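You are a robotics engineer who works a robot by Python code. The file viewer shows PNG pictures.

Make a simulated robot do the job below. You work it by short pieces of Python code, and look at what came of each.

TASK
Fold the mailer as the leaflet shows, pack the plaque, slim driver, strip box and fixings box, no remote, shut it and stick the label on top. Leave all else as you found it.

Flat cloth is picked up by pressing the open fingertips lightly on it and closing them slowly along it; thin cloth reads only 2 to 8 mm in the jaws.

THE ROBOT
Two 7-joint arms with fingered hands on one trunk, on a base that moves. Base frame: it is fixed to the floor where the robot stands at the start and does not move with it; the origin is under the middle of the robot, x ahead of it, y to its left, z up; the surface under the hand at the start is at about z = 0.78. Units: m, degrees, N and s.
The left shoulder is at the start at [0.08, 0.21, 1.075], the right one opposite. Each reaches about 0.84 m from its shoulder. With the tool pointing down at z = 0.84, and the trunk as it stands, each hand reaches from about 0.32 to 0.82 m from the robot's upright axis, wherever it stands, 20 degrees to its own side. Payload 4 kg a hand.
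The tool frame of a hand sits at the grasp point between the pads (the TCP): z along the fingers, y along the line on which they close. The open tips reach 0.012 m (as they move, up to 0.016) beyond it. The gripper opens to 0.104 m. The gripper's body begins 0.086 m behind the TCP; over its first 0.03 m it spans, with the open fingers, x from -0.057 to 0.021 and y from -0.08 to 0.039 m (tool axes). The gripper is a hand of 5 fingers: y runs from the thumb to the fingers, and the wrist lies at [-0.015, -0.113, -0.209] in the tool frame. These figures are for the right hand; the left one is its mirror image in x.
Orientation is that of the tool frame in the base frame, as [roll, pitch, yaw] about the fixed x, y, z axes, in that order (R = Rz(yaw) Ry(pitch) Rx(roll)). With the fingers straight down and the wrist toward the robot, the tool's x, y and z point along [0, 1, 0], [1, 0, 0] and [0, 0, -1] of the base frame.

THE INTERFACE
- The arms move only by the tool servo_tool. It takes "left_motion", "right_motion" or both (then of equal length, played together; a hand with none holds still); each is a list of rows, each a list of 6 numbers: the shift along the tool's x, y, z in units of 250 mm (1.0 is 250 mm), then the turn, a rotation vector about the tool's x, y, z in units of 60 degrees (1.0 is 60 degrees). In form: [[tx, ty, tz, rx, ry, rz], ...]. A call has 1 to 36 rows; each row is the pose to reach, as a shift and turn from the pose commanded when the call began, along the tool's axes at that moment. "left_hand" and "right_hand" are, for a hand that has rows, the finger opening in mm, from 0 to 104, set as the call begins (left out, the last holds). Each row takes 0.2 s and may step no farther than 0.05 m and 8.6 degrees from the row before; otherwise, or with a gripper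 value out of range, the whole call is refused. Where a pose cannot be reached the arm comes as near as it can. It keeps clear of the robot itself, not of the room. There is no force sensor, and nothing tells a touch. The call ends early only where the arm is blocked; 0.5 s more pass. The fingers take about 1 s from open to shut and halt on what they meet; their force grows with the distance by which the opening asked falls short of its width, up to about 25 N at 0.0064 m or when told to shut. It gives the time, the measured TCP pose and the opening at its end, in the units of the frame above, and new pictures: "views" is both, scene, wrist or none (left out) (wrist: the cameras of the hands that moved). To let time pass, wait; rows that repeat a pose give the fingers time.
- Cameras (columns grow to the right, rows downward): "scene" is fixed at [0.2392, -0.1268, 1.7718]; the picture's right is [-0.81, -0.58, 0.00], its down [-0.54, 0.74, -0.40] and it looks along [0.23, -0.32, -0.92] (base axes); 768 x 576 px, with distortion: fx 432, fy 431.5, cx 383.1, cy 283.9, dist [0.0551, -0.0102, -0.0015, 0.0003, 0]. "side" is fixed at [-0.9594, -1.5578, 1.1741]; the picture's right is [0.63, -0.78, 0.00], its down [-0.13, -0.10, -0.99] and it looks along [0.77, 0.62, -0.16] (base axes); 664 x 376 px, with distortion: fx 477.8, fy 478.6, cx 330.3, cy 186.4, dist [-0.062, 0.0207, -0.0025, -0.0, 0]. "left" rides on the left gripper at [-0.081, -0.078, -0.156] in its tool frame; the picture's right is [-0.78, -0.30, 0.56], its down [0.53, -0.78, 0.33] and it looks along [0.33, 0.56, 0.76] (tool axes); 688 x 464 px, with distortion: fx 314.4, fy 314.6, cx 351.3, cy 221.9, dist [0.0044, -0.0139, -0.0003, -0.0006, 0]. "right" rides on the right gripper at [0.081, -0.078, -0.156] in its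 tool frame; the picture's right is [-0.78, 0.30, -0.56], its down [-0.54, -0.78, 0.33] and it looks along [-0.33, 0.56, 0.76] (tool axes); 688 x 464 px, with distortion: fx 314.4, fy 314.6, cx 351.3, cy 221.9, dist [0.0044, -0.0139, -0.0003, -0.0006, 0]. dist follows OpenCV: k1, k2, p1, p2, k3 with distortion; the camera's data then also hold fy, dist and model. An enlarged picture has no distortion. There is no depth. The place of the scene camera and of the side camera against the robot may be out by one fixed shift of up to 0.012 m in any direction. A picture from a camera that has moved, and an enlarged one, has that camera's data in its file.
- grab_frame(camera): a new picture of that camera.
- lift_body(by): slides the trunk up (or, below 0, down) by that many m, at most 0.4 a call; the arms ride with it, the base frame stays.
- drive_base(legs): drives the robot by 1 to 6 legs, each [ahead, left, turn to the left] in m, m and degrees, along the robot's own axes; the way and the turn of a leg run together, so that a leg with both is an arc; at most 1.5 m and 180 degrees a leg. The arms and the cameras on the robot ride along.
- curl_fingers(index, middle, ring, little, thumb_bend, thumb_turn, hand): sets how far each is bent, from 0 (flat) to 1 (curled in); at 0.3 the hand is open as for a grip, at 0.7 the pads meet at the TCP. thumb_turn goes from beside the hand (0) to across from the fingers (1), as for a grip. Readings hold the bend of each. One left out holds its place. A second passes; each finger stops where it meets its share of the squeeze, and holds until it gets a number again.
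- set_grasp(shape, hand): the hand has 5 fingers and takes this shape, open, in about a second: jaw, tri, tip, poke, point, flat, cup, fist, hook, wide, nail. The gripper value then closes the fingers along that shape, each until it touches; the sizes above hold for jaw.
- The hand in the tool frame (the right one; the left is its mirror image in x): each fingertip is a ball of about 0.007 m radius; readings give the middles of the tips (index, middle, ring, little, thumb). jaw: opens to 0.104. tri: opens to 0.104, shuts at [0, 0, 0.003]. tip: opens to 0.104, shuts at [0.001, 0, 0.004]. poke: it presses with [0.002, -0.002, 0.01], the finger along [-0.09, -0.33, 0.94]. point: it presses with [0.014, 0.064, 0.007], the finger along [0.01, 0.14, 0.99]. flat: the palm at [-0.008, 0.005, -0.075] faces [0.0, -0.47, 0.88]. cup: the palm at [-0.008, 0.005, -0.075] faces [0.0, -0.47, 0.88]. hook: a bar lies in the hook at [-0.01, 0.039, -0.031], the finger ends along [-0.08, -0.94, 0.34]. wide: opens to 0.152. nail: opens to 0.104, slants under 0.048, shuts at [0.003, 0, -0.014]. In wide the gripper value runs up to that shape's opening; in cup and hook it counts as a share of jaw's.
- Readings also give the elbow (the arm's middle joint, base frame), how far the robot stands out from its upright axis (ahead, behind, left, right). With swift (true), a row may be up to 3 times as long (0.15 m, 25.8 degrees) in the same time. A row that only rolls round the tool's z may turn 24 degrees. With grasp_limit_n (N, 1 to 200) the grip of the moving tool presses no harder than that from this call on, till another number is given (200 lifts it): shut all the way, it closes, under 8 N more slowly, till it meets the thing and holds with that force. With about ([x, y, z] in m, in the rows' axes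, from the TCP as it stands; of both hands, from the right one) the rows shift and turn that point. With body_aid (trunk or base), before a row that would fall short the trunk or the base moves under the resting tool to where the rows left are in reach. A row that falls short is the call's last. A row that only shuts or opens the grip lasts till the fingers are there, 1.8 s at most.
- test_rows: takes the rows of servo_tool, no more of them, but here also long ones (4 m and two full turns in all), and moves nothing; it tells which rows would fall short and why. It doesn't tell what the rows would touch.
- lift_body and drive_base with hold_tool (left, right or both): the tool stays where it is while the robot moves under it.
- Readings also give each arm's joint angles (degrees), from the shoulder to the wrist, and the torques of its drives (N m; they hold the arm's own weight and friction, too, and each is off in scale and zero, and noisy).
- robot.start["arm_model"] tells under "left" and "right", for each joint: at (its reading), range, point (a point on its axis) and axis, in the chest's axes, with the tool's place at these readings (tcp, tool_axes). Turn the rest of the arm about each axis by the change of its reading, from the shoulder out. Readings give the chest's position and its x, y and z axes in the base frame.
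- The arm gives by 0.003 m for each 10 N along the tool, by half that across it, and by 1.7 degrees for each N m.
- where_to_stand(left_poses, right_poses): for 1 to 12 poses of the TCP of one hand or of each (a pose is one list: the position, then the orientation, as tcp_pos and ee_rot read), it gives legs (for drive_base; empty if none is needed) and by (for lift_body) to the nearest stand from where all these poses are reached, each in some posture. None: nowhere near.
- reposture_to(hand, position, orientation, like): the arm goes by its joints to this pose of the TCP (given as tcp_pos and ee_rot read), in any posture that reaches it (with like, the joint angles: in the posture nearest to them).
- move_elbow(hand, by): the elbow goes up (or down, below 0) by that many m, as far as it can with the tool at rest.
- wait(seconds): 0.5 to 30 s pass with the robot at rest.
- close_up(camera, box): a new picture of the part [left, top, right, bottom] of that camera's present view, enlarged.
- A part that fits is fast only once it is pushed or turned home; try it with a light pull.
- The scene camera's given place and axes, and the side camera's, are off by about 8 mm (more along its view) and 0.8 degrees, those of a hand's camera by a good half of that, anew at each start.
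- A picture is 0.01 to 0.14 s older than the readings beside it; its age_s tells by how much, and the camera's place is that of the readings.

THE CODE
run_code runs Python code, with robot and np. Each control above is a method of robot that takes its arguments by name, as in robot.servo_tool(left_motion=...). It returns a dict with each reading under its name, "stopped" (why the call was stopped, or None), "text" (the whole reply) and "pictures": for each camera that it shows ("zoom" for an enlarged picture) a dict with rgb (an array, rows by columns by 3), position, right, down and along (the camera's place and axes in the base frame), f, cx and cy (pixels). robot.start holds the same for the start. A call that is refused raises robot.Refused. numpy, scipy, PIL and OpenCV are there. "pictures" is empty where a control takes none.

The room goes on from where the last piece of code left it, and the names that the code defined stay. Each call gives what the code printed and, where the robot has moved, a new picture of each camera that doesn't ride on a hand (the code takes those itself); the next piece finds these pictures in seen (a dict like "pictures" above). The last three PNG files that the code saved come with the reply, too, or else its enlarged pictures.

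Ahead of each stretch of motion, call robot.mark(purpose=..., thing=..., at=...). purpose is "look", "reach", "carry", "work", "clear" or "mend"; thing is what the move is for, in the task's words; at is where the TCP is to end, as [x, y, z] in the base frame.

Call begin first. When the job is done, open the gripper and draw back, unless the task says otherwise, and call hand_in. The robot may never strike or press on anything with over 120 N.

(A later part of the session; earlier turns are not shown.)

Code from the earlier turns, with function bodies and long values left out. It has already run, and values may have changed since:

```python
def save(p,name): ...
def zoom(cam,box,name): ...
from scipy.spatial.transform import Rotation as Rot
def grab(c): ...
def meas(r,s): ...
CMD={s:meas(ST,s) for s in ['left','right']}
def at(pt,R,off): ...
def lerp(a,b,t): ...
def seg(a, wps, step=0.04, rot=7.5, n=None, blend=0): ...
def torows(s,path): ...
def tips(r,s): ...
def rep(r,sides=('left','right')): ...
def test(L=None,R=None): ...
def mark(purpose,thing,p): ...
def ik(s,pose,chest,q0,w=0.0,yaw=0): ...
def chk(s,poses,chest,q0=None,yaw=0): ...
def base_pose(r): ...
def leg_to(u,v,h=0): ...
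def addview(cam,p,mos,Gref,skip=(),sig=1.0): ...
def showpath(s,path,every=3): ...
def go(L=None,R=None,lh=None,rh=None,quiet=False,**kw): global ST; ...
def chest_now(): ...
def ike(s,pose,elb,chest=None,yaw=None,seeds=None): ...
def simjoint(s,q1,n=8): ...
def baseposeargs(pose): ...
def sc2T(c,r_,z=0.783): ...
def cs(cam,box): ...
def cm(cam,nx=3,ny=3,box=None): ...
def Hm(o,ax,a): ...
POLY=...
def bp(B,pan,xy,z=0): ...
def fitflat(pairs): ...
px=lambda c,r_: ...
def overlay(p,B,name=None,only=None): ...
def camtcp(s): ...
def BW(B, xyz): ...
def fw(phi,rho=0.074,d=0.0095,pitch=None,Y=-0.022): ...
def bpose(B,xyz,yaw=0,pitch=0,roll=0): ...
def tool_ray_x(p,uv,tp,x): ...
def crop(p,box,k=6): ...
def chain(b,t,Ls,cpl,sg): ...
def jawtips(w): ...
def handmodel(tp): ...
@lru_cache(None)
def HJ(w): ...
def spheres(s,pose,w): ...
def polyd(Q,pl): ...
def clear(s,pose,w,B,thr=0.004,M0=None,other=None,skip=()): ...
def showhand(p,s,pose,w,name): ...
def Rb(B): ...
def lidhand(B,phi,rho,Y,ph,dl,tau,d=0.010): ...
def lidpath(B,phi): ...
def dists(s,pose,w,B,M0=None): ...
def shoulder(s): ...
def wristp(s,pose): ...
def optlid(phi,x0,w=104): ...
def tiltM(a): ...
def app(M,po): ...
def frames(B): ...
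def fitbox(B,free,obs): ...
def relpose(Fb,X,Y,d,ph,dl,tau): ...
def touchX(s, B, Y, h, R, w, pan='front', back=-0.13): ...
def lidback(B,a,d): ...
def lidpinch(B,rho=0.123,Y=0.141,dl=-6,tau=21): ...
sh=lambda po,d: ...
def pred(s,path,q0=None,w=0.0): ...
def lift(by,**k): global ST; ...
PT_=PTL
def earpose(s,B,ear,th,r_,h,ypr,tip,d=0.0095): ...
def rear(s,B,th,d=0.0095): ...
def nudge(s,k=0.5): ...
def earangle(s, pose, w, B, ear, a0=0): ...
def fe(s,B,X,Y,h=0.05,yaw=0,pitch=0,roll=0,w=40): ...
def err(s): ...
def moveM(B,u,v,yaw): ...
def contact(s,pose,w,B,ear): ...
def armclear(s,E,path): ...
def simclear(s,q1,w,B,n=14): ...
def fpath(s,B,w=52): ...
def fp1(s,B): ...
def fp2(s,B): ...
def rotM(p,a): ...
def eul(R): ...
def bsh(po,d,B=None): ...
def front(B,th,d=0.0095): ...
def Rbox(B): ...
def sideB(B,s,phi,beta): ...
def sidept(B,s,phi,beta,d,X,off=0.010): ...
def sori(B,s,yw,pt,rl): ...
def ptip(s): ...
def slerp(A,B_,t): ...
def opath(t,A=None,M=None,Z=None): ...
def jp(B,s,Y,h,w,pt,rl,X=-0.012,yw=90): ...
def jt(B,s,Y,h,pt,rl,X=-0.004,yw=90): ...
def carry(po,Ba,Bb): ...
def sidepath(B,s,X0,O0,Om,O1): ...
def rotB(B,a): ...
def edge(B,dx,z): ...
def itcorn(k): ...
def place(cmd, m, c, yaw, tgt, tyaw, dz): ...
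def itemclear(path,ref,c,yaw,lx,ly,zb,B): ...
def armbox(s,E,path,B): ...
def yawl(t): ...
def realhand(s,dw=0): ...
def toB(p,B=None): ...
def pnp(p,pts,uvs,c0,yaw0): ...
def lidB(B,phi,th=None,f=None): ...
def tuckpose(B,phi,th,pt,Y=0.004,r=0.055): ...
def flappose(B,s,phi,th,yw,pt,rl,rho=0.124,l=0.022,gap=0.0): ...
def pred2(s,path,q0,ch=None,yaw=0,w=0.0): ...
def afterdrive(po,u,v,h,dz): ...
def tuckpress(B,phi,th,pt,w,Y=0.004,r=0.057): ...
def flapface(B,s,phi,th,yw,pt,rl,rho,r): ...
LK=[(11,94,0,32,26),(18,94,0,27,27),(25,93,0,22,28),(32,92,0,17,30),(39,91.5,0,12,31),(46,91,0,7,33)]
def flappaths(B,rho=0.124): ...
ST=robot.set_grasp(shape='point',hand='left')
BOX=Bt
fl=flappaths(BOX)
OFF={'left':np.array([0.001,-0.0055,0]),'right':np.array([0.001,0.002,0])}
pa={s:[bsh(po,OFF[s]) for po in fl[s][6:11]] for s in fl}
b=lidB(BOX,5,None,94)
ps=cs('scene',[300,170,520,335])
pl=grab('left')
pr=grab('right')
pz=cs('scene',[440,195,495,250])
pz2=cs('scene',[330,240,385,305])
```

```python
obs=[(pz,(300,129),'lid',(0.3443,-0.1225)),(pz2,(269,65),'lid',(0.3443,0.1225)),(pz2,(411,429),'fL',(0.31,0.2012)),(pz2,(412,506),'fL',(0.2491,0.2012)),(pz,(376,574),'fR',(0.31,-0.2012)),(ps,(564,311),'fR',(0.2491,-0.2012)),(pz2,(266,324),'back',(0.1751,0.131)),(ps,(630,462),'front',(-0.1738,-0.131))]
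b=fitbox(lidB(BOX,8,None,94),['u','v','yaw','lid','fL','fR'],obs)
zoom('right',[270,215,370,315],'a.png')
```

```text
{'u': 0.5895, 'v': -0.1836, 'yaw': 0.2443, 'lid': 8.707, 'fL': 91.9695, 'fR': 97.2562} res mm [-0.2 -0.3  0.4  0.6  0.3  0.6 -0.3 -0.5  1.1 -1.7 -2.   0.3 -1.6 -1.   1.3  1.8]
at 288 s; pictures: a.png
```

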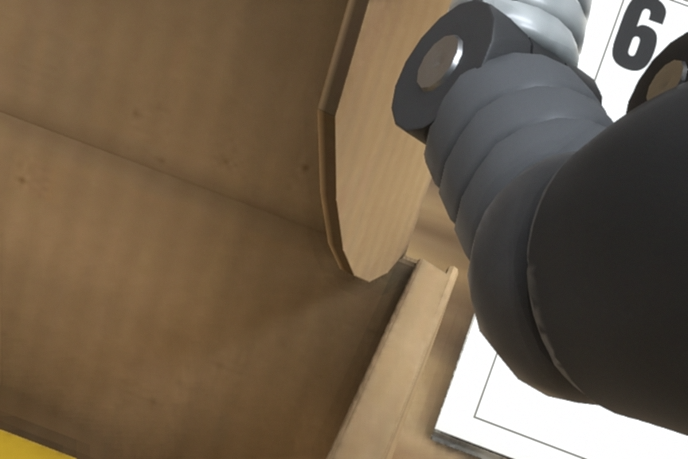

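```python
BOX=b; BOX['tuck']=59
def about_hinge(B,p,a):
    F=frames(B)['back']; H=(F@[0.1751,0,0,1])[:3]; ax=Rbox(B)@[0,-1,0]
    return H+Rot.from_rotvec(ax*np.radians(a)).apply(p-H)
pa={}
for s,g in (('left',1),('right',-1)):
    c=CMD[s]; t0=c[0]+c[1]@ptip(s); pa[s]=[]
    for i,(a,k) in enumerate(zip([4,10.5,17.5,25,32,38.5],LK)):
        dy={'left':np.interp(a,[0,12,38],[0,-0.001,0.0]),'right':np.interp(a,[0,12,38],[0,-0.001,-0.004])}[s]
        pa[s].append(at(about_hinge(BOX,t0,a)+Rbox(BOX)@[0,dy,0],sori(BOX,s,*k[2:]),ptip(s)))
    print(s,toB(pa[s][-1][0]+pa[s][-1][1]@ptip(s)).round(3),clear(s,pa[s][-1],PT_,lidB(BOX,45.6,59,91),0.012))
test(pa['left'],pa['right'])
mark('work','mailer lid',pa['left'][-1][0])
r=go(pa['left'],pa['right']); print([toB(tips(ST,s)[0]).round(4) for s in fl])
b=lidB(BOX,45,59,90)
ps=cs('scene',[310,200,510,350]); overlay(ps,b,'a.png'); pd=cs('side',[290,140,390,230]); overlay(pd,b,'b.png'); save(grab('right'),'c.png')
```

```text
left [-0.03   0.125  0.123] indexM/fL:3 indexT/fL:-6 thumbT/fL:7
right [-0.026 -0.128  0.127] indexM/fR:6 indexT/fR:-4 thumbT/fR:8
every row is in reach
left fingertips at the last pose, as now bent (base frame): [[0.439, -0.345, 0.906], [0.404, -0.264, 0.931], [0.411, -0.25, 0.928], [0.417, -0.24, 0.924], [0.417, -0.318, 0.926]]
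right fingertips at the last pose, as now bent (base frame): [[0.309, -0.564, 0.909], [0.219, -0.569, 0.936], [0.209, -0.58, 0.932], [0.203, -0.591, 0.929], [0.274, -0.555, 0.93]]
t 290.9 stopped None
left tcp [ 0.4953 -0.0481  0.8894] err mm [-0.5 -1.2 -0.9] deg 0.37 w 0.0962 elbow [ 0.121 -0.103  1.035]
   q [-82.3, 36.9, 114.1, 104.6, 19.2, -70.8, -36.0] tq [-0.14, 5.83, -2.78, 4.78, 1.06, 0.29, -0.14]
right tcp [ 0.5009 -0.3237  0.8935] err mm [-0.9 -0.  -0.7] deg 0.31 w 0.0959 elbow [ 0.107 -0.32   0.968]
   q [-33.0, 2.6, 58.9, 99.7, 44.4, -73.1, -19.8] tq [0.95, 3.54, -0.1, 5.71, 1.0, 0.72, -0.14]
[array([-0.0334,  0.1248,  0.122 ]), array([-0.0278, -0.1276,  0.1264])]
at 291 s; pictures: scene, side, a.png, b.png, c.png
```

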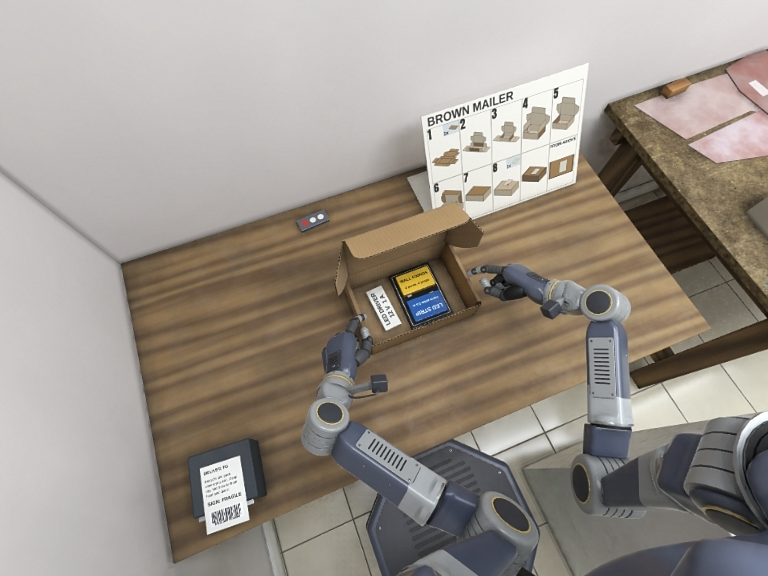

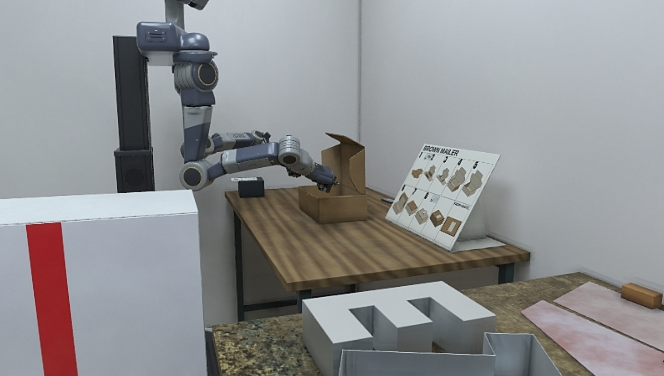

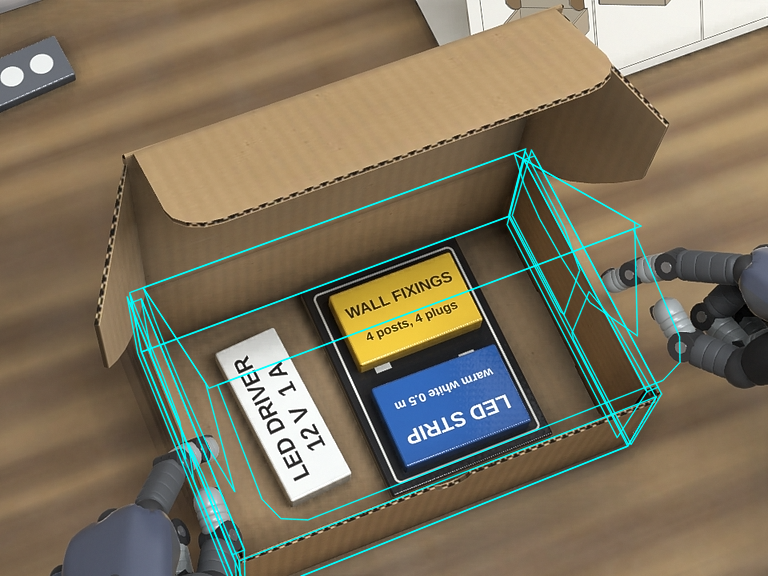

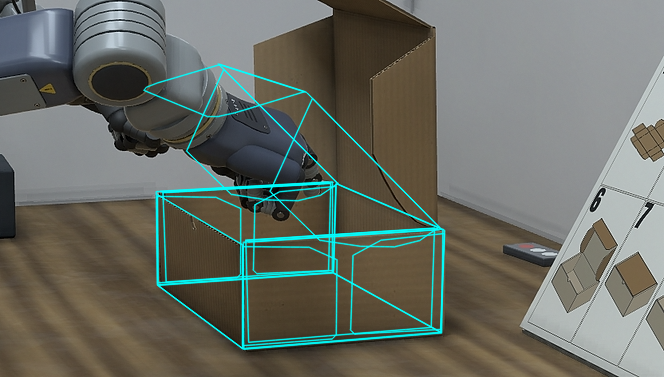

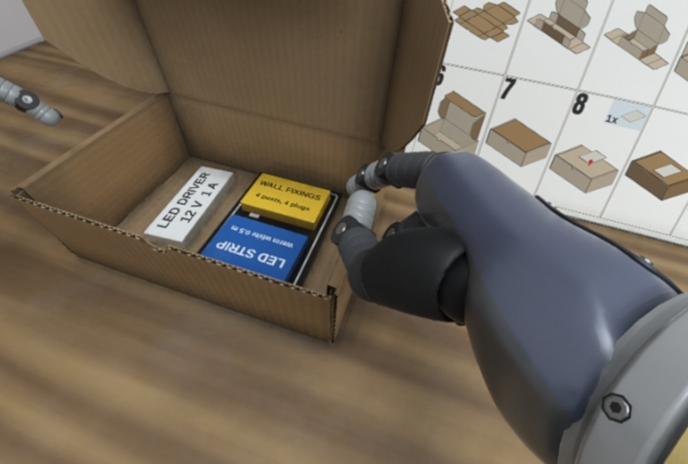

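```python
obs=[(ps,(124,157),'lid',(0.3443,0.1225)),(ps,(562,8),'lid',(0.3443,-0.1225)),(ps,(97,324),'fL',(0.31,0.2012)),(ps,(109,367),'fL',(0.2491,0.2012)),(ps,(667,124),'fR',(0.31,-0.2012)),(ps,(644,178),'fR',(0.2491,-0.2012)),(ps,(133,296),'back',(0.1751,0.131)),(ps,(527,150),'back',(0.1751,-0.131)),(ps,(657,396),'front',(-0.1738,-0.131)),(ps,(243,567),'front',(-0.1738,0.131))]
BOX=fitbox(lidB(BOX,0,59,60),['u','v','yaw','lid','fL','fR'],obs)
def cornerpose(B,s,phi,th,w,yw,pt,rl,rho=0.128,back=0.0,out=0.0):
    g=1 if s=='left' else -1; b=lidB(B,phi,None,th); F=frames(b); R=sori(B,s,yw,0,rl)
    R=Rot.from_rotvec(Rbox(B)@[0,-1,0]*np.radians(pt)).as_matrix()@R
    tp=np.array(jawtips(w))*[-g,1,1]; I=(F['lid']@[0.1751+rho,g*0.11,-0.0015-0.0085-back,1])[:3]; Th=I+R@(tp[4]-tp[0])
    M=F['fL' if g>0 else 'fR']; ey=Rbox(B)@[0,g,0]; k=(-0.0015-0.0095-(Th-M[:3,3])@M[:3,2])/(ey@M[:3,2]); I=I+ey*(k+out); q=(Th+ey*k-M[:3,3])@M[:3,:3]
    return at(I,R,tp[0]),(round(0.11+k,3),round(q[0]-0.1751,3),round(abs(q[1])-0.1225,3))
for yw,rl,w in [(15,50,50),(20,50,50),(22,45,54)]:
    for phi,th,pt in [(2,62,0),(3,96,0),(25,94,18),(50,91,38)]:
        po,info=cornerpose(BOX,'right',phi,th,w,yw,pt,rl); w_=wristp('right',po)
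        print((yw,rl,w),(phi,th),'indexY,rho,r',info,'wrist',w_.round(2),'d %.3f'%np.linalg.norm(w_-shoulder('right')),clear('right',po,w,lidB(BOX,phi,59,th),0.006))
```

```text
{'u': 0.5871, 'v': -0.1845, 'yaw': 0.3785, 'lid': 2.8724, 'fL': 57.8715, 'fR': 64.1279} res mm [ 0.6  0.1  0.2 -2.4  0.4  0.8 -0.8  0.6  0.   0.  -1.  -0.9 -0.7 -0.3  0.4  0.5  1.4  1.5 -0.5 -1.6]
(15, 50, 50) (2, 62) indexY,rho,r (np.float64(0.141), np.float64(0.126), np.float64(0.065)) wrist [ 0.59 -0.53  1.12] d 0.536 thumbT/fR:0
(15, 50, 50) (3, 96) indexY,rho,r (np.float64(0.107), np.float64(0.127), np.float64(0.051)) wrist [ 0.59 -0.5   1.12] d 0.522 indexT/lid:0 middleT/lid:2 thumbT/fR:0
(15, 50, 50) (25, 94) indexY,rho,r (np.float64(0.109), np.float64(0.132), np.float64(0.051)) wrist [ 0.51 -0.5   1.08] d 0.467 indexT/lid:0 middleT/lid:1 middleT/fR:5 thumbT/fR:0
(15, 50, 50) (50, 91) indexY,rho,r (np.float64(0.111), np.float64(0.137), np.float64(0.051)) wrist [ 0.44 -0.5   1.  ] d 0.455 indexT/lid:0 middleT/lid:0 middleT/fR:3 thumbT/fR:0
(20, 50, 50) (2, 62) indexY,rho,r (np.float64(0.135), np.float64(0.126), np.float64(0.062)) wrist [ 0.61 -0.53  1.12] d 0.552 indexT/fR:6 thumbT/fR:0
(20, 50, 50) (3, 96) indexY,rho,r (np.float64(0.102), np.float64(0.127), np.float64(0.049)) wrist [ 0.61 -0.5   1.12] d 0.539 indexT/lid:0 middleT/lid:3 thumbT/fR:0
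(20, 50, 50) (25, 94) indexY,rho,r (np.float64(0.103), np.float64(0.131), np.float64(0.049)) wrist [ 0.52 -0.5   1.08] d 0.480 indexT/lid:0 middleT/lid:2 thumbT/fR:0
(20, 50, 50) (50, 91) indexY,rho,r (np.float64(0.106), np.float64(0.137), np.float64(0.049)) wrist [ 0.45 -0.51  1.01] d 0.460 indexT/lid:0 middleT/lid:1 ringT/lid:5 middleT/fR:6 thumbT/fR:0
(22, 45, 54) (2, 62) indexY,rho,r (np.float64(0.132), np.float64(0.127), np.float64(0.065)) wrist [ 0.61 -0.52  1.13] d 0.547 indexT/lid:5 indexT/fR:4 thumbT/fR:0
(22, 45, 54) (3, 96) indexY,rho,r (np.float64(0.098), np.float64(0.128), np.float64(0.052)) wrist [ 0.61 -0.49  1.13] d 0.533 indexT/lid:0 middleT/lid:4 thumbT/fR:0
(22, 45, 54) (25, 94) indexY,rho,r (np.float64(0.099), np.float64(0.132), np.float64(0.052)) wrist [ 0.52 -0.49  1.1 ] d 0.468 indexT/lid:0 middleT/lid:3 thumbT/fR:0
(22, 45, 54) (50, 91) indexY,rho,r (np.float64(0.102), np.float64(0.137), np.float64(0.051)) wrist [ 0.45 -0.5   1.02] d 0.443 indexT/lid:0 middleT/lid:2 thumbT/fR:0
at 291 s; pictures: none, as the robot has not moved
```

```python
CG=(50,18,50)
def cp(s,phi,th,pt,**k): return cornerpose(BOX,s,phi,th,CG[0],CG[1],pt,CG[2],**k)[0]
ph0=BOX['lid']-(90-BOX['back'])
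pre={s:cp(s,ph0,60,0,back=0.006,out=0.04) for s in ('left','right')}
pa={s:seg(CMD[s],[(bsh(CMD[s],[0.02,0.085*g,0.035])[0],slerp(CMD[s][1],pre[s][1],0.4)),pre[s]],step=0.04,blend=0.03) for s,g in (('left',1),('right',-1))}
for s in pa: print([clear(s,po,PT_,BOX,0.012) for po in pa[s]],clear(s,pre[s],104,BOX,0.015))
CK=[(ph0,62,0,0.005),(ph0,75,0,0.003),(ph0+1,88,1,0.001),(ph0+3,98,3,0),(11,99,9,0),(19,98,15,0),(27,96,21,0),(35,94,27,0),(43,93,33,0),(50,92,38,0)]
cg={s:[cp(s,a,b,c,back=d) for a,b,c,d in CK] for s in pa}
for s in pa:
    E,Q=pred(s,pa[s]+cg[s]); print(np.c_[Q.round(0),E.round(2)][[0,len(pa[s])-1,-7,-1]],armclear(s,E,pa[s]+cg[s]))
n=max(map(len,pa.values())); test(*[pa[s]+[pa[s][-1]]*(n-len(pa[s]))+cg[s] for s in ('left','right')])
```

```text
['', '', '', '', '', '', ''] 
['', '', '', '', '', '', ''] 
[[-68.    33.   105.   103.    21.   -82.   -35.     0.     0.16  -0.08   1.02]
 [-10.    61.    67.    51.     4.   -96.   -33.     0.     0.37   0.02   1.12]
 [-24.    58.    70.    61.     8.   -92.   -31.     0.     0.34  -0.04   1.1 ]
 [-49.    37.    94.    83.    43.   -89.   -69.     0.     0.22  -0.06   1.03]] {'crate': np.float64(0.34), 'wallL': np.float64(0.193), 'holder': np.float64(0.13), 'table': np.float64(0.177)}
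[[-19.    15.    58.    94.    40.   -88.   -29.     0.     0.17  -0.3    0.98]
 [ 15.    63.    42.    30.    22.   -96.   -34.     0.     0.37  -0.39   1.12]
 [  0.    53.    45.    51.    26.   -97.   -30.     0.     0.35  -0.32   1.08]
 [-13.    27.    60.    73.    57.   -95.   -64.     0.     0.24  -0.29   1.  ]] {'crate': np.float64(0.129), 'wallL': np.float64(0.672), 'holder': np.float64(0.49), 'table': np.float64(0.152)}
every row is in reach
left fingertips at the last pose, as now bent (base frame): [[0.461, -0.396, 0.984], [0.46, -0.304, 0.969], [0.473, -0.296, 0.964], [0.484, -0.291, 0.96], [0.449, -0.356, 0.985]]
right fingertips at the last pose, as now bent (base frame): [[0.36, -0.558, 0.984], [0.277, -0.599, 0.97], [0.275, -0.614, 0.964], [0.275, -0.626, 0.961], [0.319, -0.564, 0.985]]
at 291 s; pictures: scene, side
```

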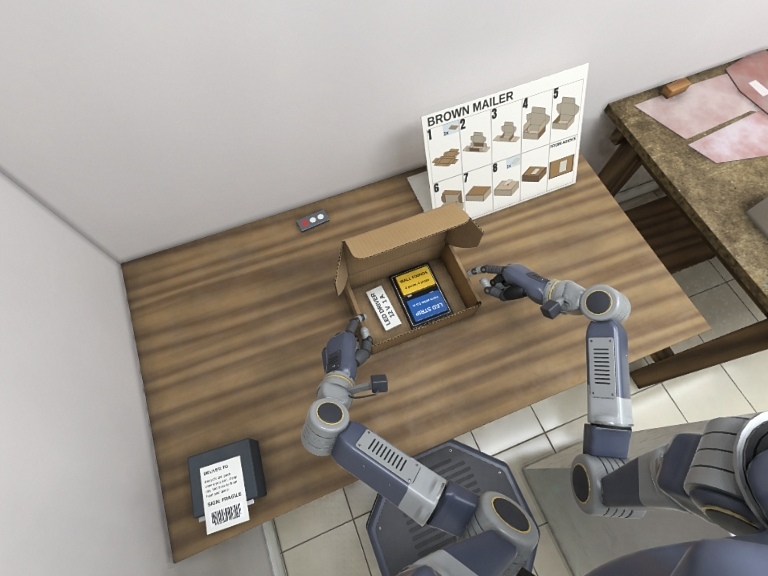

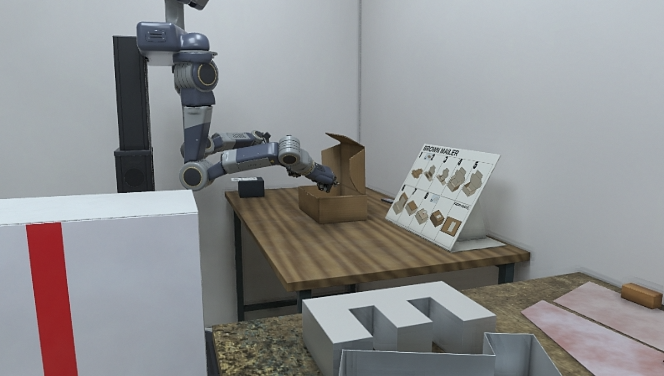

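```python
print(BOX)
print(CK)
print({s:len(pa[s]) for s in pa},{s:len(cg[s]) for s in cg})
zoom('scene',[290,160,530,360],'a.png')
zoom('side',[280,100,420,230],'b.png')
```

```text
{'u': 0.5871134884192397, 'v': -0.18445866373913247, 'yaw': 0.3785373378764654, 'front': 90.37181743363793, 'back': 88.42667762223878, 'lid': 2.8724047516902163, 'tuck': 59, 'fL': 57.871466452511015, 'fR': 64.12794117666284, 'eFL': 90, 'eFR': 90, 'eBL': 90, 'eBR': 90, 'oL': 90, 'oR': 90, 'sL': 90.0, 'sR': 90.0, 'iL': 90.0, 'iR': 90.0}
[(1.299082373929001, 62, 0, 0.005), (1.299082373929001, 75, 0, 0.003), (2.299082373929001, 88, 1, 0.001), (4.299082373929001, 98, 3, 0), (11, 99, 9, 0), (19, 98, 15, 0), (27, 96, 21, 0), (35, 94, 27, 0), (43, 93, 33, 0), (50, 92, 38, 0)]
{'left': 7, 'right': 7} {'left': 10, 'right': 10}
at 291 s; pictures: a.png, b.png
```

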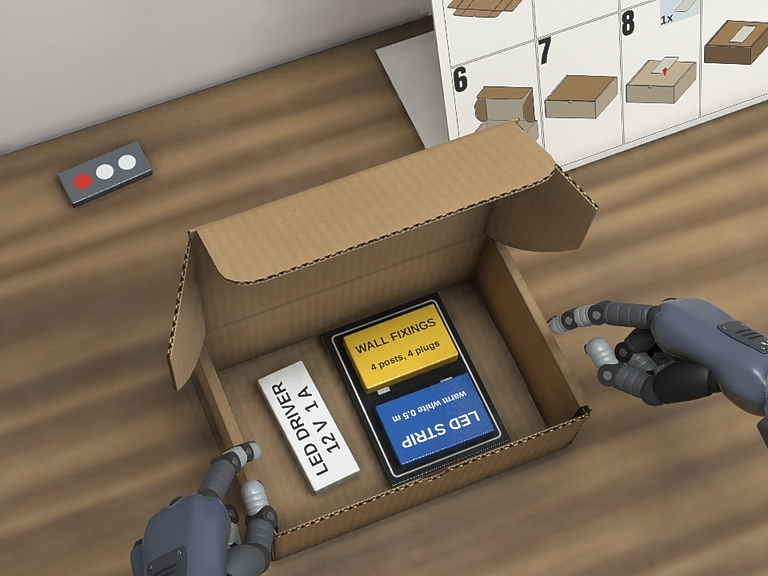

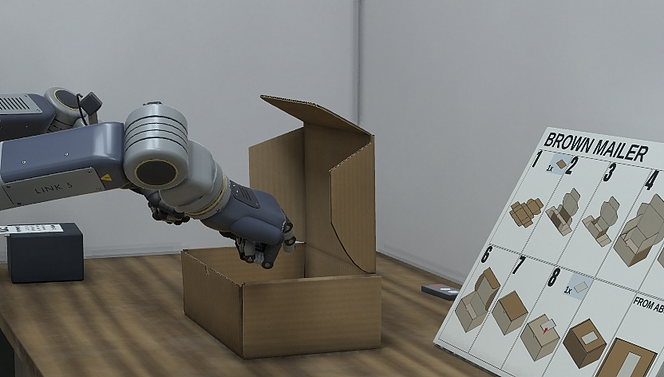

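```python
for s in ['left','right']:
    print(s,'now',CMD[s][0].round(3),eul(CMD[s][1]).round(0) if hasattr(eul(CMD[s][1]),'round') else eul(CMD[s][1]))
    for po in pa[s]: print('  pa',po[0].round(3),np.round(eul(po[1])))
    print(' pre',pre[s][0].round(3), clear(s,pre[s],104,BOX,0.01), '|', clear(s,pre[s],50,BOX,0.01))
    for k,po in zip(CK,cg[s]): print('  cg',np.round(k,3),po[0].round(3),np.round(eul(po[1])),clear(s,po,50,lidB(BOX,k[0],59,k[1]),0.004))
```

```text
left now [ 0.496 -0.047  0.89 ] [  0.   7. -33.]
  pa [ 0.503 -0.015  0.904] [ -2.   6. -35.]
  pa [0.511 0.017 0.917] [ -5.   4. -38.]
  pa [0.535 0.034 0.935] [ -8.   3. -41.]
  pa [0.566 0.028 0.95 ] [-10.   2. -43.]
  pa [0.598 0.021 0.966] [-13.   1. -45.]
  pa [0.629 0.015 0.981] [-15.   1. -48.]
  pa [0.66  0.009 0.996] [-18.   0. -50.]
 pre [0.66  0.009 0.996]  | 
  cg [ 1.299 62.     0.     0.005] [ 0.66  -0.033  0.996] [-18.   0. -50.] thumbT/fL:0
  cg [ 1.299 75.     0.     0.003] [ 0.658 -0.046  0.996] [-18.   0. -50.] indexT/lid:3 thumbT/fL:0
  cg [ 2.299 88.     1.     0.001] [ 0.654 -0.057  0.996] [-18.   1. -50.] indexT/lid:1 thumbT/fL:0
  cg [ 4.299 98.     3.     0.   ] [ 0.648 -0.066  0.995] [-18.   3. -49.] indexT/lid:0 middleT/lid:3 thumbT/fL:0
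  cg [11 99  9  0] [ 0.634 -0.067  0.991] [-18.   9. -47.] indexT/lid:0 middleT/lid:3 thumbT/fL:0
  cg [19 98 15  0] [ 0.617 -0.066  0.985] [-18.  14. -45.] indexT/lid:0 middleT/lid:2 thumbT/fL:0
  cg [27 96 21  0] [ 0.601 -0.065  0.977] [-19.  20. -43.] indexT/lid:0 middleT/lid:2 thumbT/fL:0
  cg [35 94 27  0] [ 0.587 -0.063  0.966] [-20.  26. -41.] indexT/lid:0 middleT/lid:1 thumbT/fL:0
  cg [43 93 33  0] [ 0.574 -0.062  0.953] [-21.  31. -39.] indexT/lid:0 middleT/lid:1 thumbT/fL:0
  cg [50 92 38  0] [ 0.564 -0.061  0.941] [-22.  36. -36.] indexT/lid:0 middleT/lid:1 thumbT/fL:0
right now [ 0.502 -0.324  0.894] [ 0.  7. 33.]
  pa [ 0.509 -0.355  0.907] [ 3.  6. 35.]
  pa [ 0.517 -0.386  0.92 ] [ 5.  4. 38.]
  pa [ 0.54  -0.404  0.937] [ 8.  3. 41.]
  pa [ 0.571 -0.398  0.952] [11.  2. 43.]
  pa [ 0.601 -0.391  0.967] [13.  1. 45.]
  pa [ 0.632 -0.384  0.982] [16.  1. 48.]
  pa [ 0.663 -0.377  0.996] [18. -0. 50.]
 pre [ 0.663 -0.377  0.996]  | 
  cg [ 1.299 62.     0.     0.005] [ 0.662 -0.335  0.996] [18.  0. 50.] thumbT/fR:0
  cg [ 1.299 75.     0.     0.003] [ 0.66  -0.322  0.996] [18.  0. 50.] indexT/lid:3 thumbT/fR:0
  cg [ 2.299 88.     1.     0.001] [ 0.655 -0.311  0.996] [18.  1. 50.] indexT/lid:1 thumbT/fR:0
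  cg [ 4.299 98.     3.     0.   ] [ 0.65  -0.302  0.995] [18.  3. 49.] indexT/lid:0 middleT/lid:3 thumbT/fR:0
  cg [11 99  9  0] [ 0.635 -0.301  0.991] [19.  9. 47.] indexT/lid:0 middleT/lid:3 thumbT/fR:0
  cg [19 98 15  0] [ 0.619 -0.302  0.985] [19. 14. 45.] indexT/lid:0 middleT/lid:2 thumbT/fR:0
  cg [27 96 21  0] [ 0.603 -0.304  0.977] [20. 20. 43.] indexT/lid:0 middleT/lid:2 thumbT/fR:0
  cg [35 94 27  0] [ 0.588 -0.306  0.966] [20. 26. 41.] indexT/lid:0 middleT/lid:1 thumbT/fR:0
  cg [43 93 33  0] [ 0.575 -0.307  0.953] [22. 31. 39.] indexT/lid:0 middleT/lid:1 thumbT/fR:0
  cg [50 92 38  0] [ 0.565 -0.308  0.941] [23. 36. 36.] indexT/lid:0 middleT/lid:1 thumbT/fR:0
at 291 s; pictures: none, as the robot has not moved
```

```python
mark('mend','mailer lid flaps',cg['right'][0][0])
r=go(pa['left'],pa['right'])
if not r['short']:
    ST=robot.set_grasp(shape='jaw',hand='left'); ST=robot.set_grasp(shape='jaw',hand='right')
    rep(ST)
p=zoom('scene',[290,150,550,345],'a.png')
overlay(p,BOX,'a.png',only=['lid','fL','fR','tuck','front'])
save(grab('left'),'b.png'); save(grab('right'),'c.png')
```

```text
t 293.5 stopped None
left tcp [0.6609 0.0094 0.9971] err mm [0.5 0.8 0.7] deg 0.35 w 0.0962 elbow [0.361 0.021 1.108]
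   q [-9.2, 59.1, 61.5, 51.8, 10.2, -96.2, -30.8] tq [0.0, 13.75, -2.1, 3.95, 1.09, -0.15, -0.12]
right tcp [ 0.6658 -0.3759  0.9975] err mm [2.8 0.7 1.1] deg 0.29 w 0.0959 elbow [ 0.369 -0.387  1.124]
   q [13.9, 63.3, 45.3, 31.4, 19.2, -96.5, -34.5] tq [0.83, 14.6, -0.51, 4.18, 1.24, -0.04, -0.2]
t 295.4 stopped None
left tcp [0.6613 0.0093 0.9971] err mm [0.8 0.6 0.7] deg 0.45 w 0.0958 elbow [0.359 0.027 1.108]
   q [-9.2, 59.1, 61.5, 51.7, 10.2, -96.2, -30.8] tq [0.07, 13.9, -2.09, 3.79, 1.1, -0.08, -0.09]
right tcp [ 0.6657 -0.3758  0.9972] err mm [2.8 0.8 0.8] deg 0.29 w 0.0949 elbow [ 0.369 -0.387  1.124]
   q [13.9, 63.3, 45.3, 31.3, 19.2, -96.5, -34.5] tq [1.25, 15.51, -0.58, 4.03, 1.29, 0.08, -0.19]
at 297 s; pictures: scene, side, a.png, b.png, c.png
```

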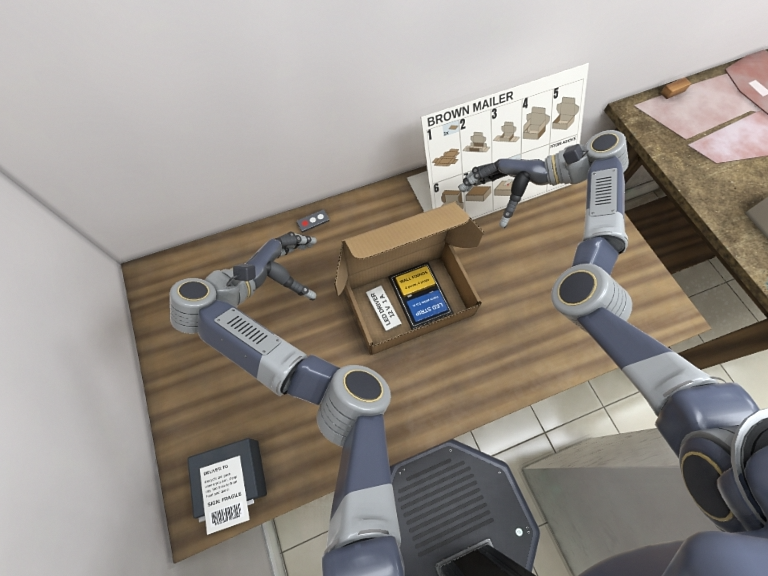

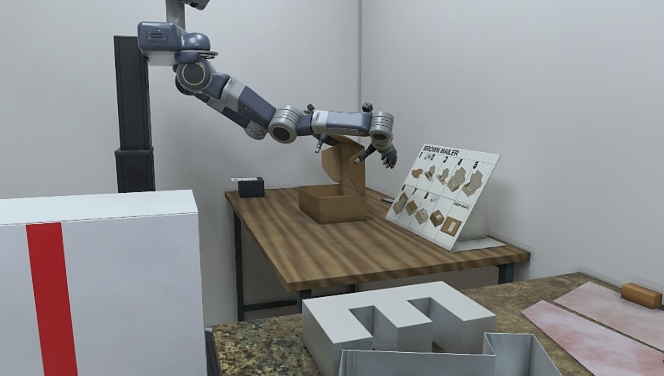

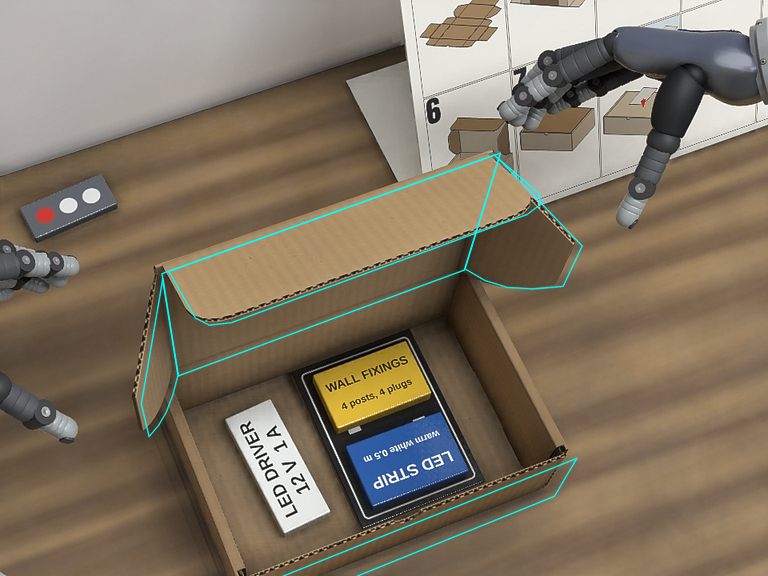

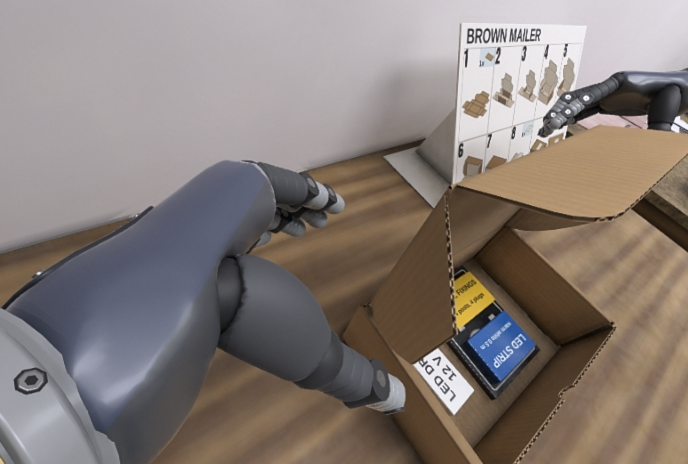

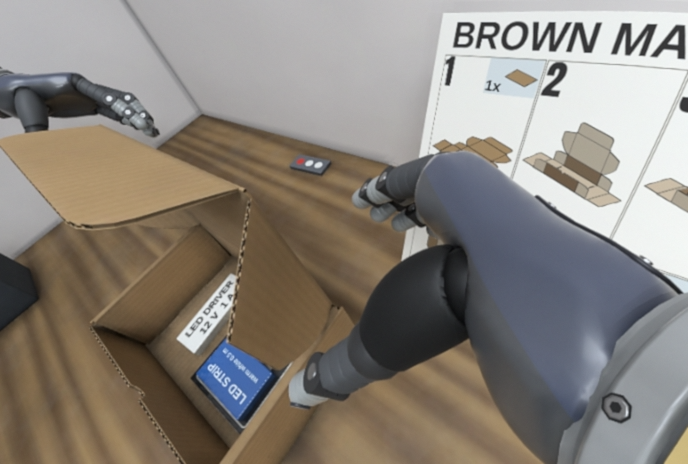

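```python
pl=zoom('left',[330,100,688,420],'b.png'); overlay(pl,BOX,'b.png',only=['lid','fL','fR','tuck','front','oR','oL'])
pr=zoom('right',[0,100,400,420],'c.png'); overlay(pr,BOX,'c.png',only=['lid','fL','fR','tuck','front','oR','oL'])
p=cs('scene',[290,150,550,345]); overlay(p,BOX,'a.png',only=['lid','fL','fR','tuck','front'])
```

```text
at 300 s; pictures: b.png, c.png, a.png
```

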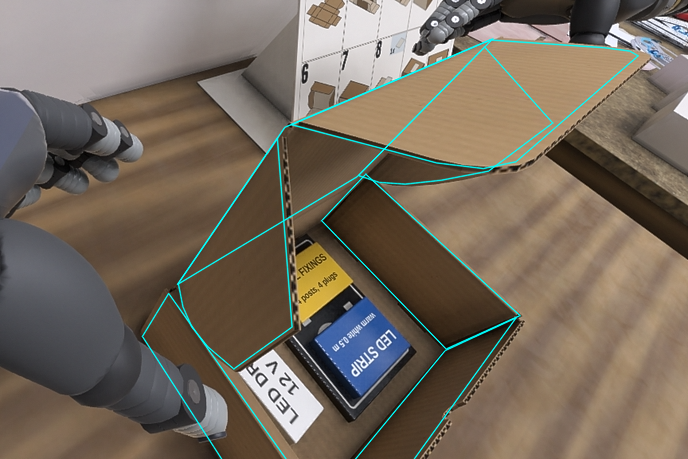

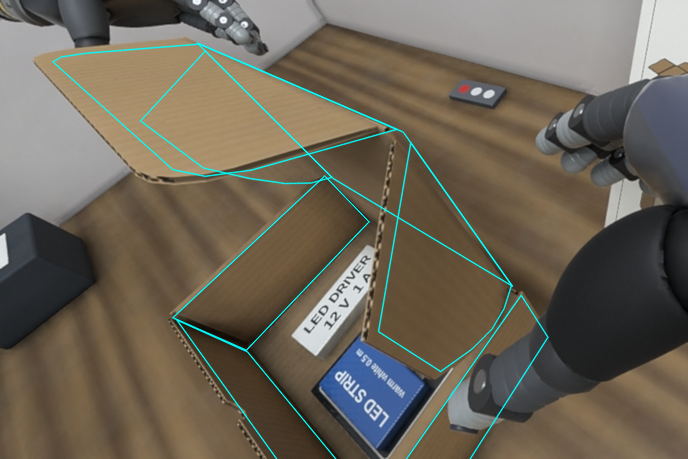

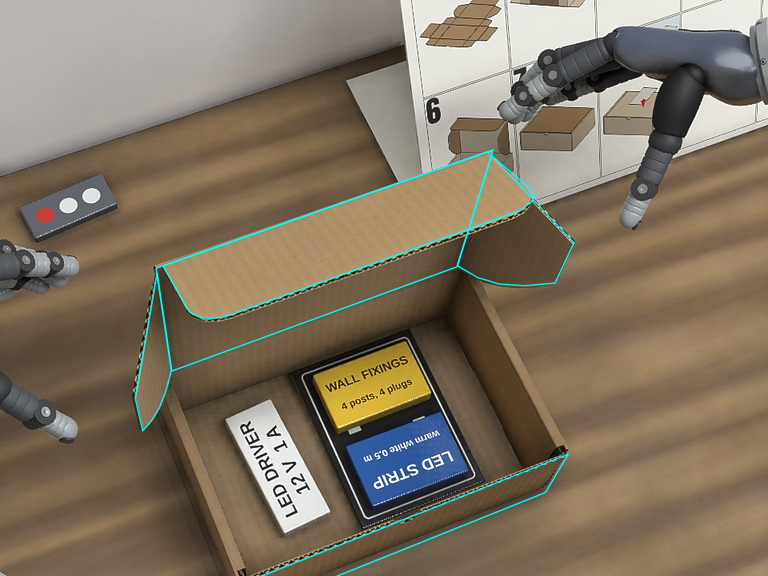

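```python
P={s:[lerp(pre[s],cg[s][0],t) for t in (0.15,0.45,0.8)]+cg[s][:4] for s in pre}
for s in P: print(s,[clear(s,po,w,BOX,0.003) for po,w in zip(P[s][:3],(90,70,50))])
mark('work','mailer lid flaps',cg['right'][3][0])
r=go(P['left'],P['right'],lh=50,rh=50)
print(ST['left_fingertips'],ST['right_fingertips'])
Bn=lidB(BOX,CK[3][0],59,98)
p=cs('scene',[290,150,550,345]); overlay(p,Bn,'a.png',only=['lid','fL','fR','tuck','front'])
pl=zoom('left',[250,100,688,420],'b.png'); overlay(pl,Bn,'b.png',only=['lid','fL','fR','front','oR','oL'])
pr=zoom('right',[0,100,440,420],'c.png'); overlay(pr,Bn,'c.png',only=['lid','fL','fR','front','oR','oL'])
```

```text
left ['', '', '']
right ['', '', '']
t 302.1 stopped None
left tcp [ 0.6481 -0.0654  0.9946] err mm [-0.2  0.6 -0.3] deg 0.08 w 0.0496 elbow [ 0.329 -0.032  1.093]
   q [-23.2, 55.4, 65.1, 61.5, 12.4, -91.8, -28.9] tq [-0.07, 13.85, -3.04, 3.2, 1.3, -0.21, 0.01]
right tcp [ 0.65   -0.3006  0.9928] err mm [ 0.1  1.6 -2.1] deg 0.28 w 0.0544 elbow [ 0.35  -0.313  1.084]
   q [-1.7, 54.4, 49.7, 51.5, 22.2, -98.0, -31.4] tq [0.42, 13.57, -1.49, 3.46, 1.39, -0.06, -0.11]
[[-0.006, 0.0328, 0.0044], [0.0123, 0.0322, 0.0049], [0.0268, 0.0331, 0.0004], [0.043, 0.0337, -0.0114], [0.0011, -0.0334, 0.0038]] [[0.0063, 0.0324, 0.0046], [-0.0111, 0.0325, 0.0036], [-0.0283, 0.0331, -0.0004], [-0.0416, 0.035, -0.0116], [-0.001, -0.0387, 0.0033]]
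at 302 s; pictures: scene, side, a.png, b.png, c.png
```

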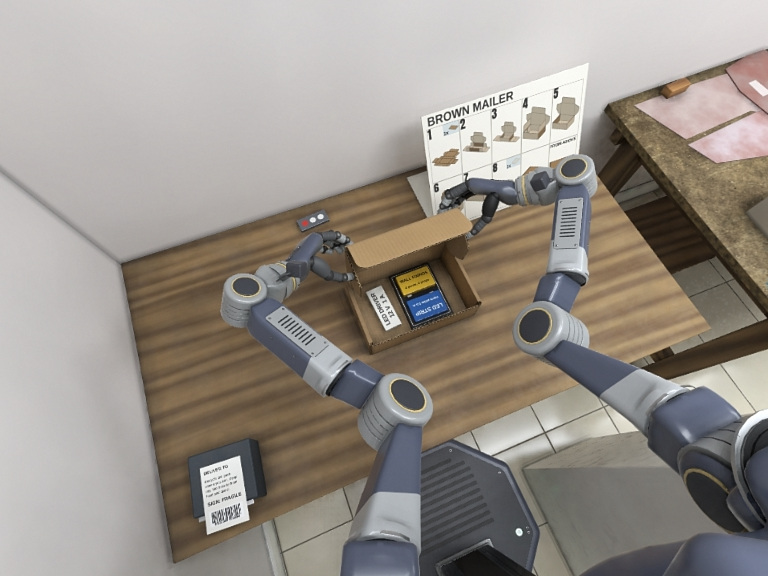

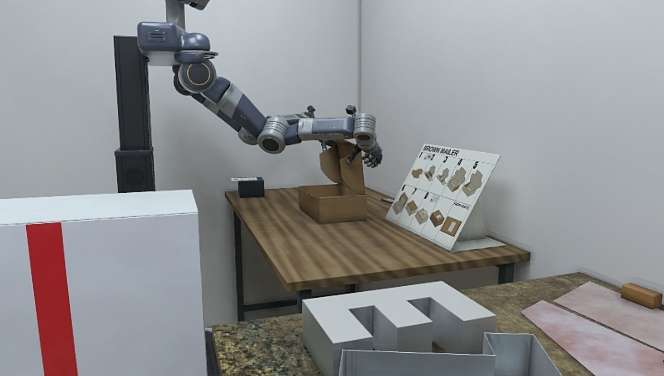

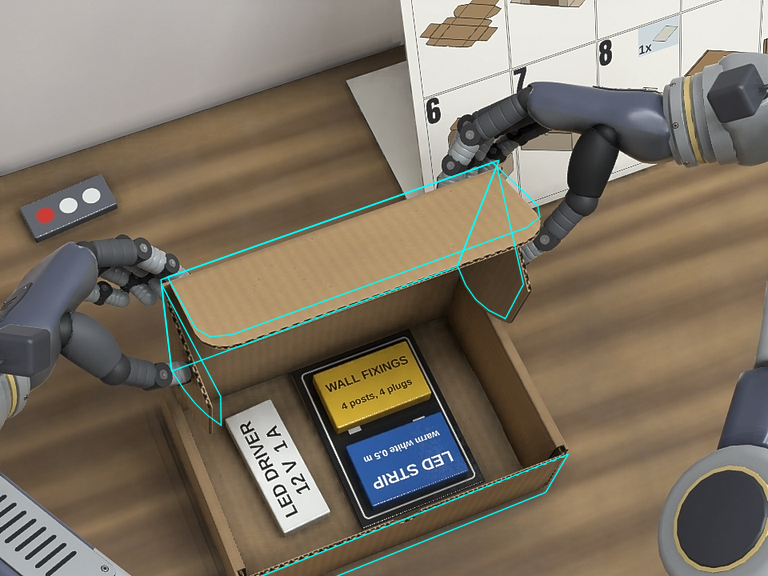

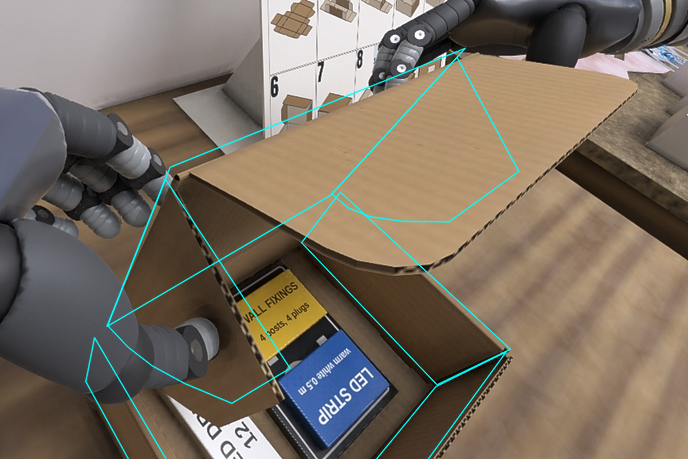

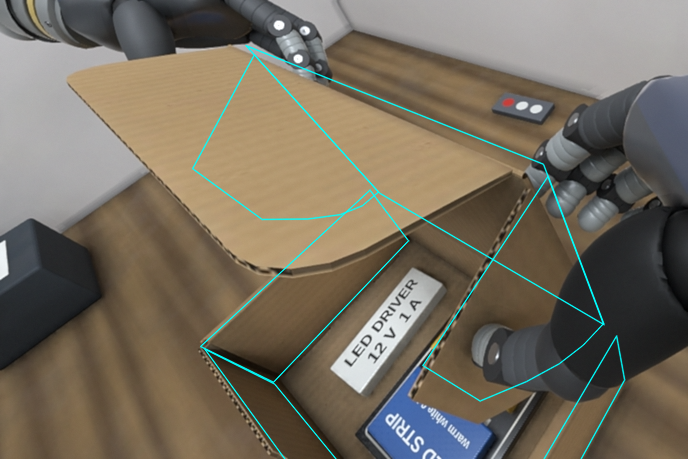

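```python
print(POLY['fL'],POLY['fR'],POLY['tuck'],POLY['lid'])
ps1=cs('scene',[330,220,400,310]); save(ps1,'a.png')
ps2=cs('scene',[425,200,495,280]); save(ps2,'b.png')
ps3=cs('side',[300,120,390,220]); overlay(ps3,Bn,'c.png',only=['lid','fR','tuck'])
```

```text
[(0.177, 0.1225), (0.182, 0.1423), (0.1953, 0.1612), (0.2184, 0.1809), (0.2491, 0.2012), (0.31, 0.2012), (0.337, 0.1225)] [(0.177, -0.1225), (0.182, -0.1423), (0.1953, -0.1612), (0.2184, -0.1809), (0.2491, -0.2012), (0.31, -0.2012), (0.337, -0.1225)] [(0.3443, -0.1178), (0.406, -0.1178), (0.4185, -0.1125), (0.424, -0.1), (0.424, 0.1), (0.4185, 0.1125), (0.406, 0.1178), (0.3443, 0.1178)] [(0.1751, -0.1225), (0.3443, -0.1225), (0.3443, 0.1225), (0.1751, 0.1225)]
at 302 s; pictures: a.png, b.png, c.png
```

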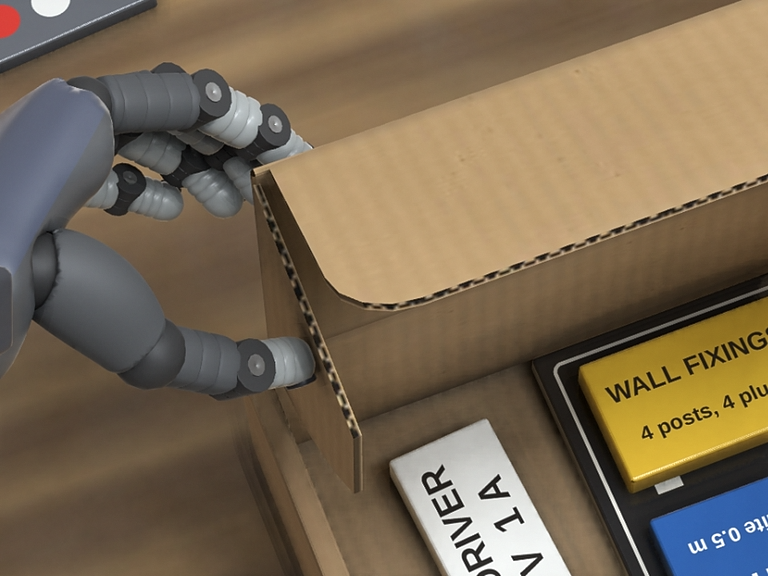

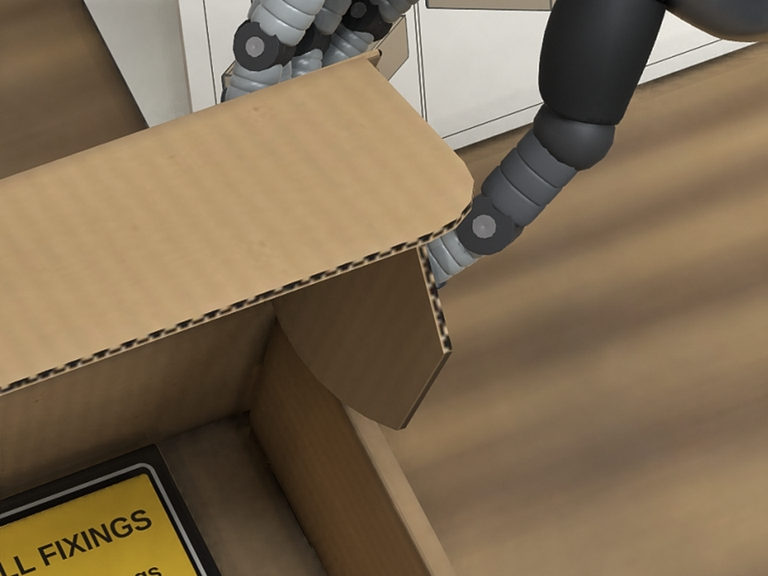

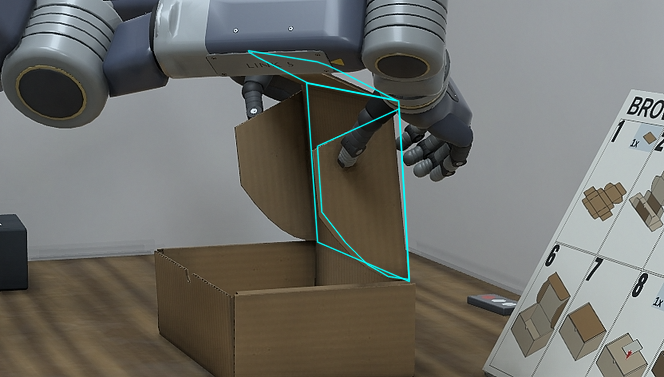

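```python
obs=[(ps1,(357,434),'fL',(0.31,0.2012)),(ps1,(358,492),'fL',(0.2491,0.2012)),(ps1,(256,176),'lid',(0.3443,0.1225)),
     (ps2,(449,351),'fR',(0.31,-0.2012)),(ps2,(403,428),'fR',(0.2491,-0.2012)),(ps2,(378,54),'lid',(0.3443,-0.1225)),
     (ps3,(236,128),'fL',(0.31,0.2012)),(ps3,(241,186),'fL',(0.2491,0.2012)),(ps3,(313,150),'fR',(0.31,-0.2012)),
     (pl,(279,404),'fL',(0.31,0.2012))]
B1=fitbox(Bn,['lid','fL','fR'],obs)
print('phi',B1['lid']-(90-B1['back']))
for s in ('left','right'):
    print(s,[ (toB(B1,t)).round(4) for t in tips(ST,s)])
    print(clear(s,meas(ST,s),realhand(s),B1,0.006))
for k,xy in [('fL',(0.2491,0.2012)),('fL',(0.2184,0.1809)),('fL',(0.1953,0.1612)),('fR',(0.2491,-0.2012)),('fR',(0.1953,-0.1612))]:
    print(k,xy,toB(B1,bp(B1,k,xy)).round(4))
```

```text
{'lid': 7.9794, 'fL': 91.5221, 'fR': 95.2281} res mm [ 0.4  2.2  0.   1.1  0.2  0.3  0.2 -0.4 -0.5 -0.6  1.  -0.9 -2.7 -1.4 -1.2 -1.4  0.1  0.1  0.5 -2.4]
phi 6.406114043035096
Traceback (most recent call last):
  File "code179", line 9, in <module>
    print(s,[ (toB(B1,t)).round(4) for t in tips(ST,s)])
               ~~~^^^^^^
  File "code143", line 3, in toB
    B=B or BOX; return (np.asarray(p)-[B['u'],B['v'],ZB])@Rbox(B)
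      ^^^^^^^^
ValueError: The truth value of an array with more than one element is ambiguous. Use a.any() or a.all()
at 302 s; pictures: none, as the robot has not moved
```

```python
for s in ('left','right'):
    print(s,[ (toB(t,B1)).round(4) for t in tips(ST,s)])
    print(clear(s,meas(ST,s),realhand(s),B1,0.006))
for k,xy in [('fL',(0.2491,0.2012)),('fL',(0.2184,0.1809)),('fL',(0.1953,0.1612)),('fL',(0.182,0.1423)),('fR',(0.2491,-0.2012)),('fR',(0.1953,-0.1612))]:
    print(k,xy,toB(bp(B1,k,xy),B1).round(4))
```

```text
left [array([0.0907, 0.1017, 0.2149]), array([0.0943, 0.1127, 0.2007]), array([0.0996, 0.1246, 0.1928]), array([0.1064, 0.1429, 0.1883]), array([0.0296, 0.1269, 0.2066])]
indexT/lid:5 thumbT/fL:-5
right [array([ 0.0904, -0.0992,  0.2132]), array([ 0.0949, -0.1105,  0.2007]), array([ 0.1004, -0.1237,  0.1904]), array([ 0.1077, -0.1394,  0.1878]), array([ 0.025 , -0.1269,  0.2049])]
indexT/lid:4 thumbT/fR:-2
fL (0.2491, 0.2012) [0.0037 0.1204 0.1521]
fL (0.2184, 0.1809) [0.0273 0.1209 0.1239]
fL (0.1953, 0.1612) [0.0494 0.1215 0.1031]
fL (0.182, 0.1423) [0.0697 0.122  0.092 ]
fR (0.2491, -0.2012) [ 0.004  -0.1153  0.1522]
fR (0.1953, -0.1612) [ 0.0495 -0.119   0.1031]
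at 302 s; pictures: none, as the robot has not moved
```

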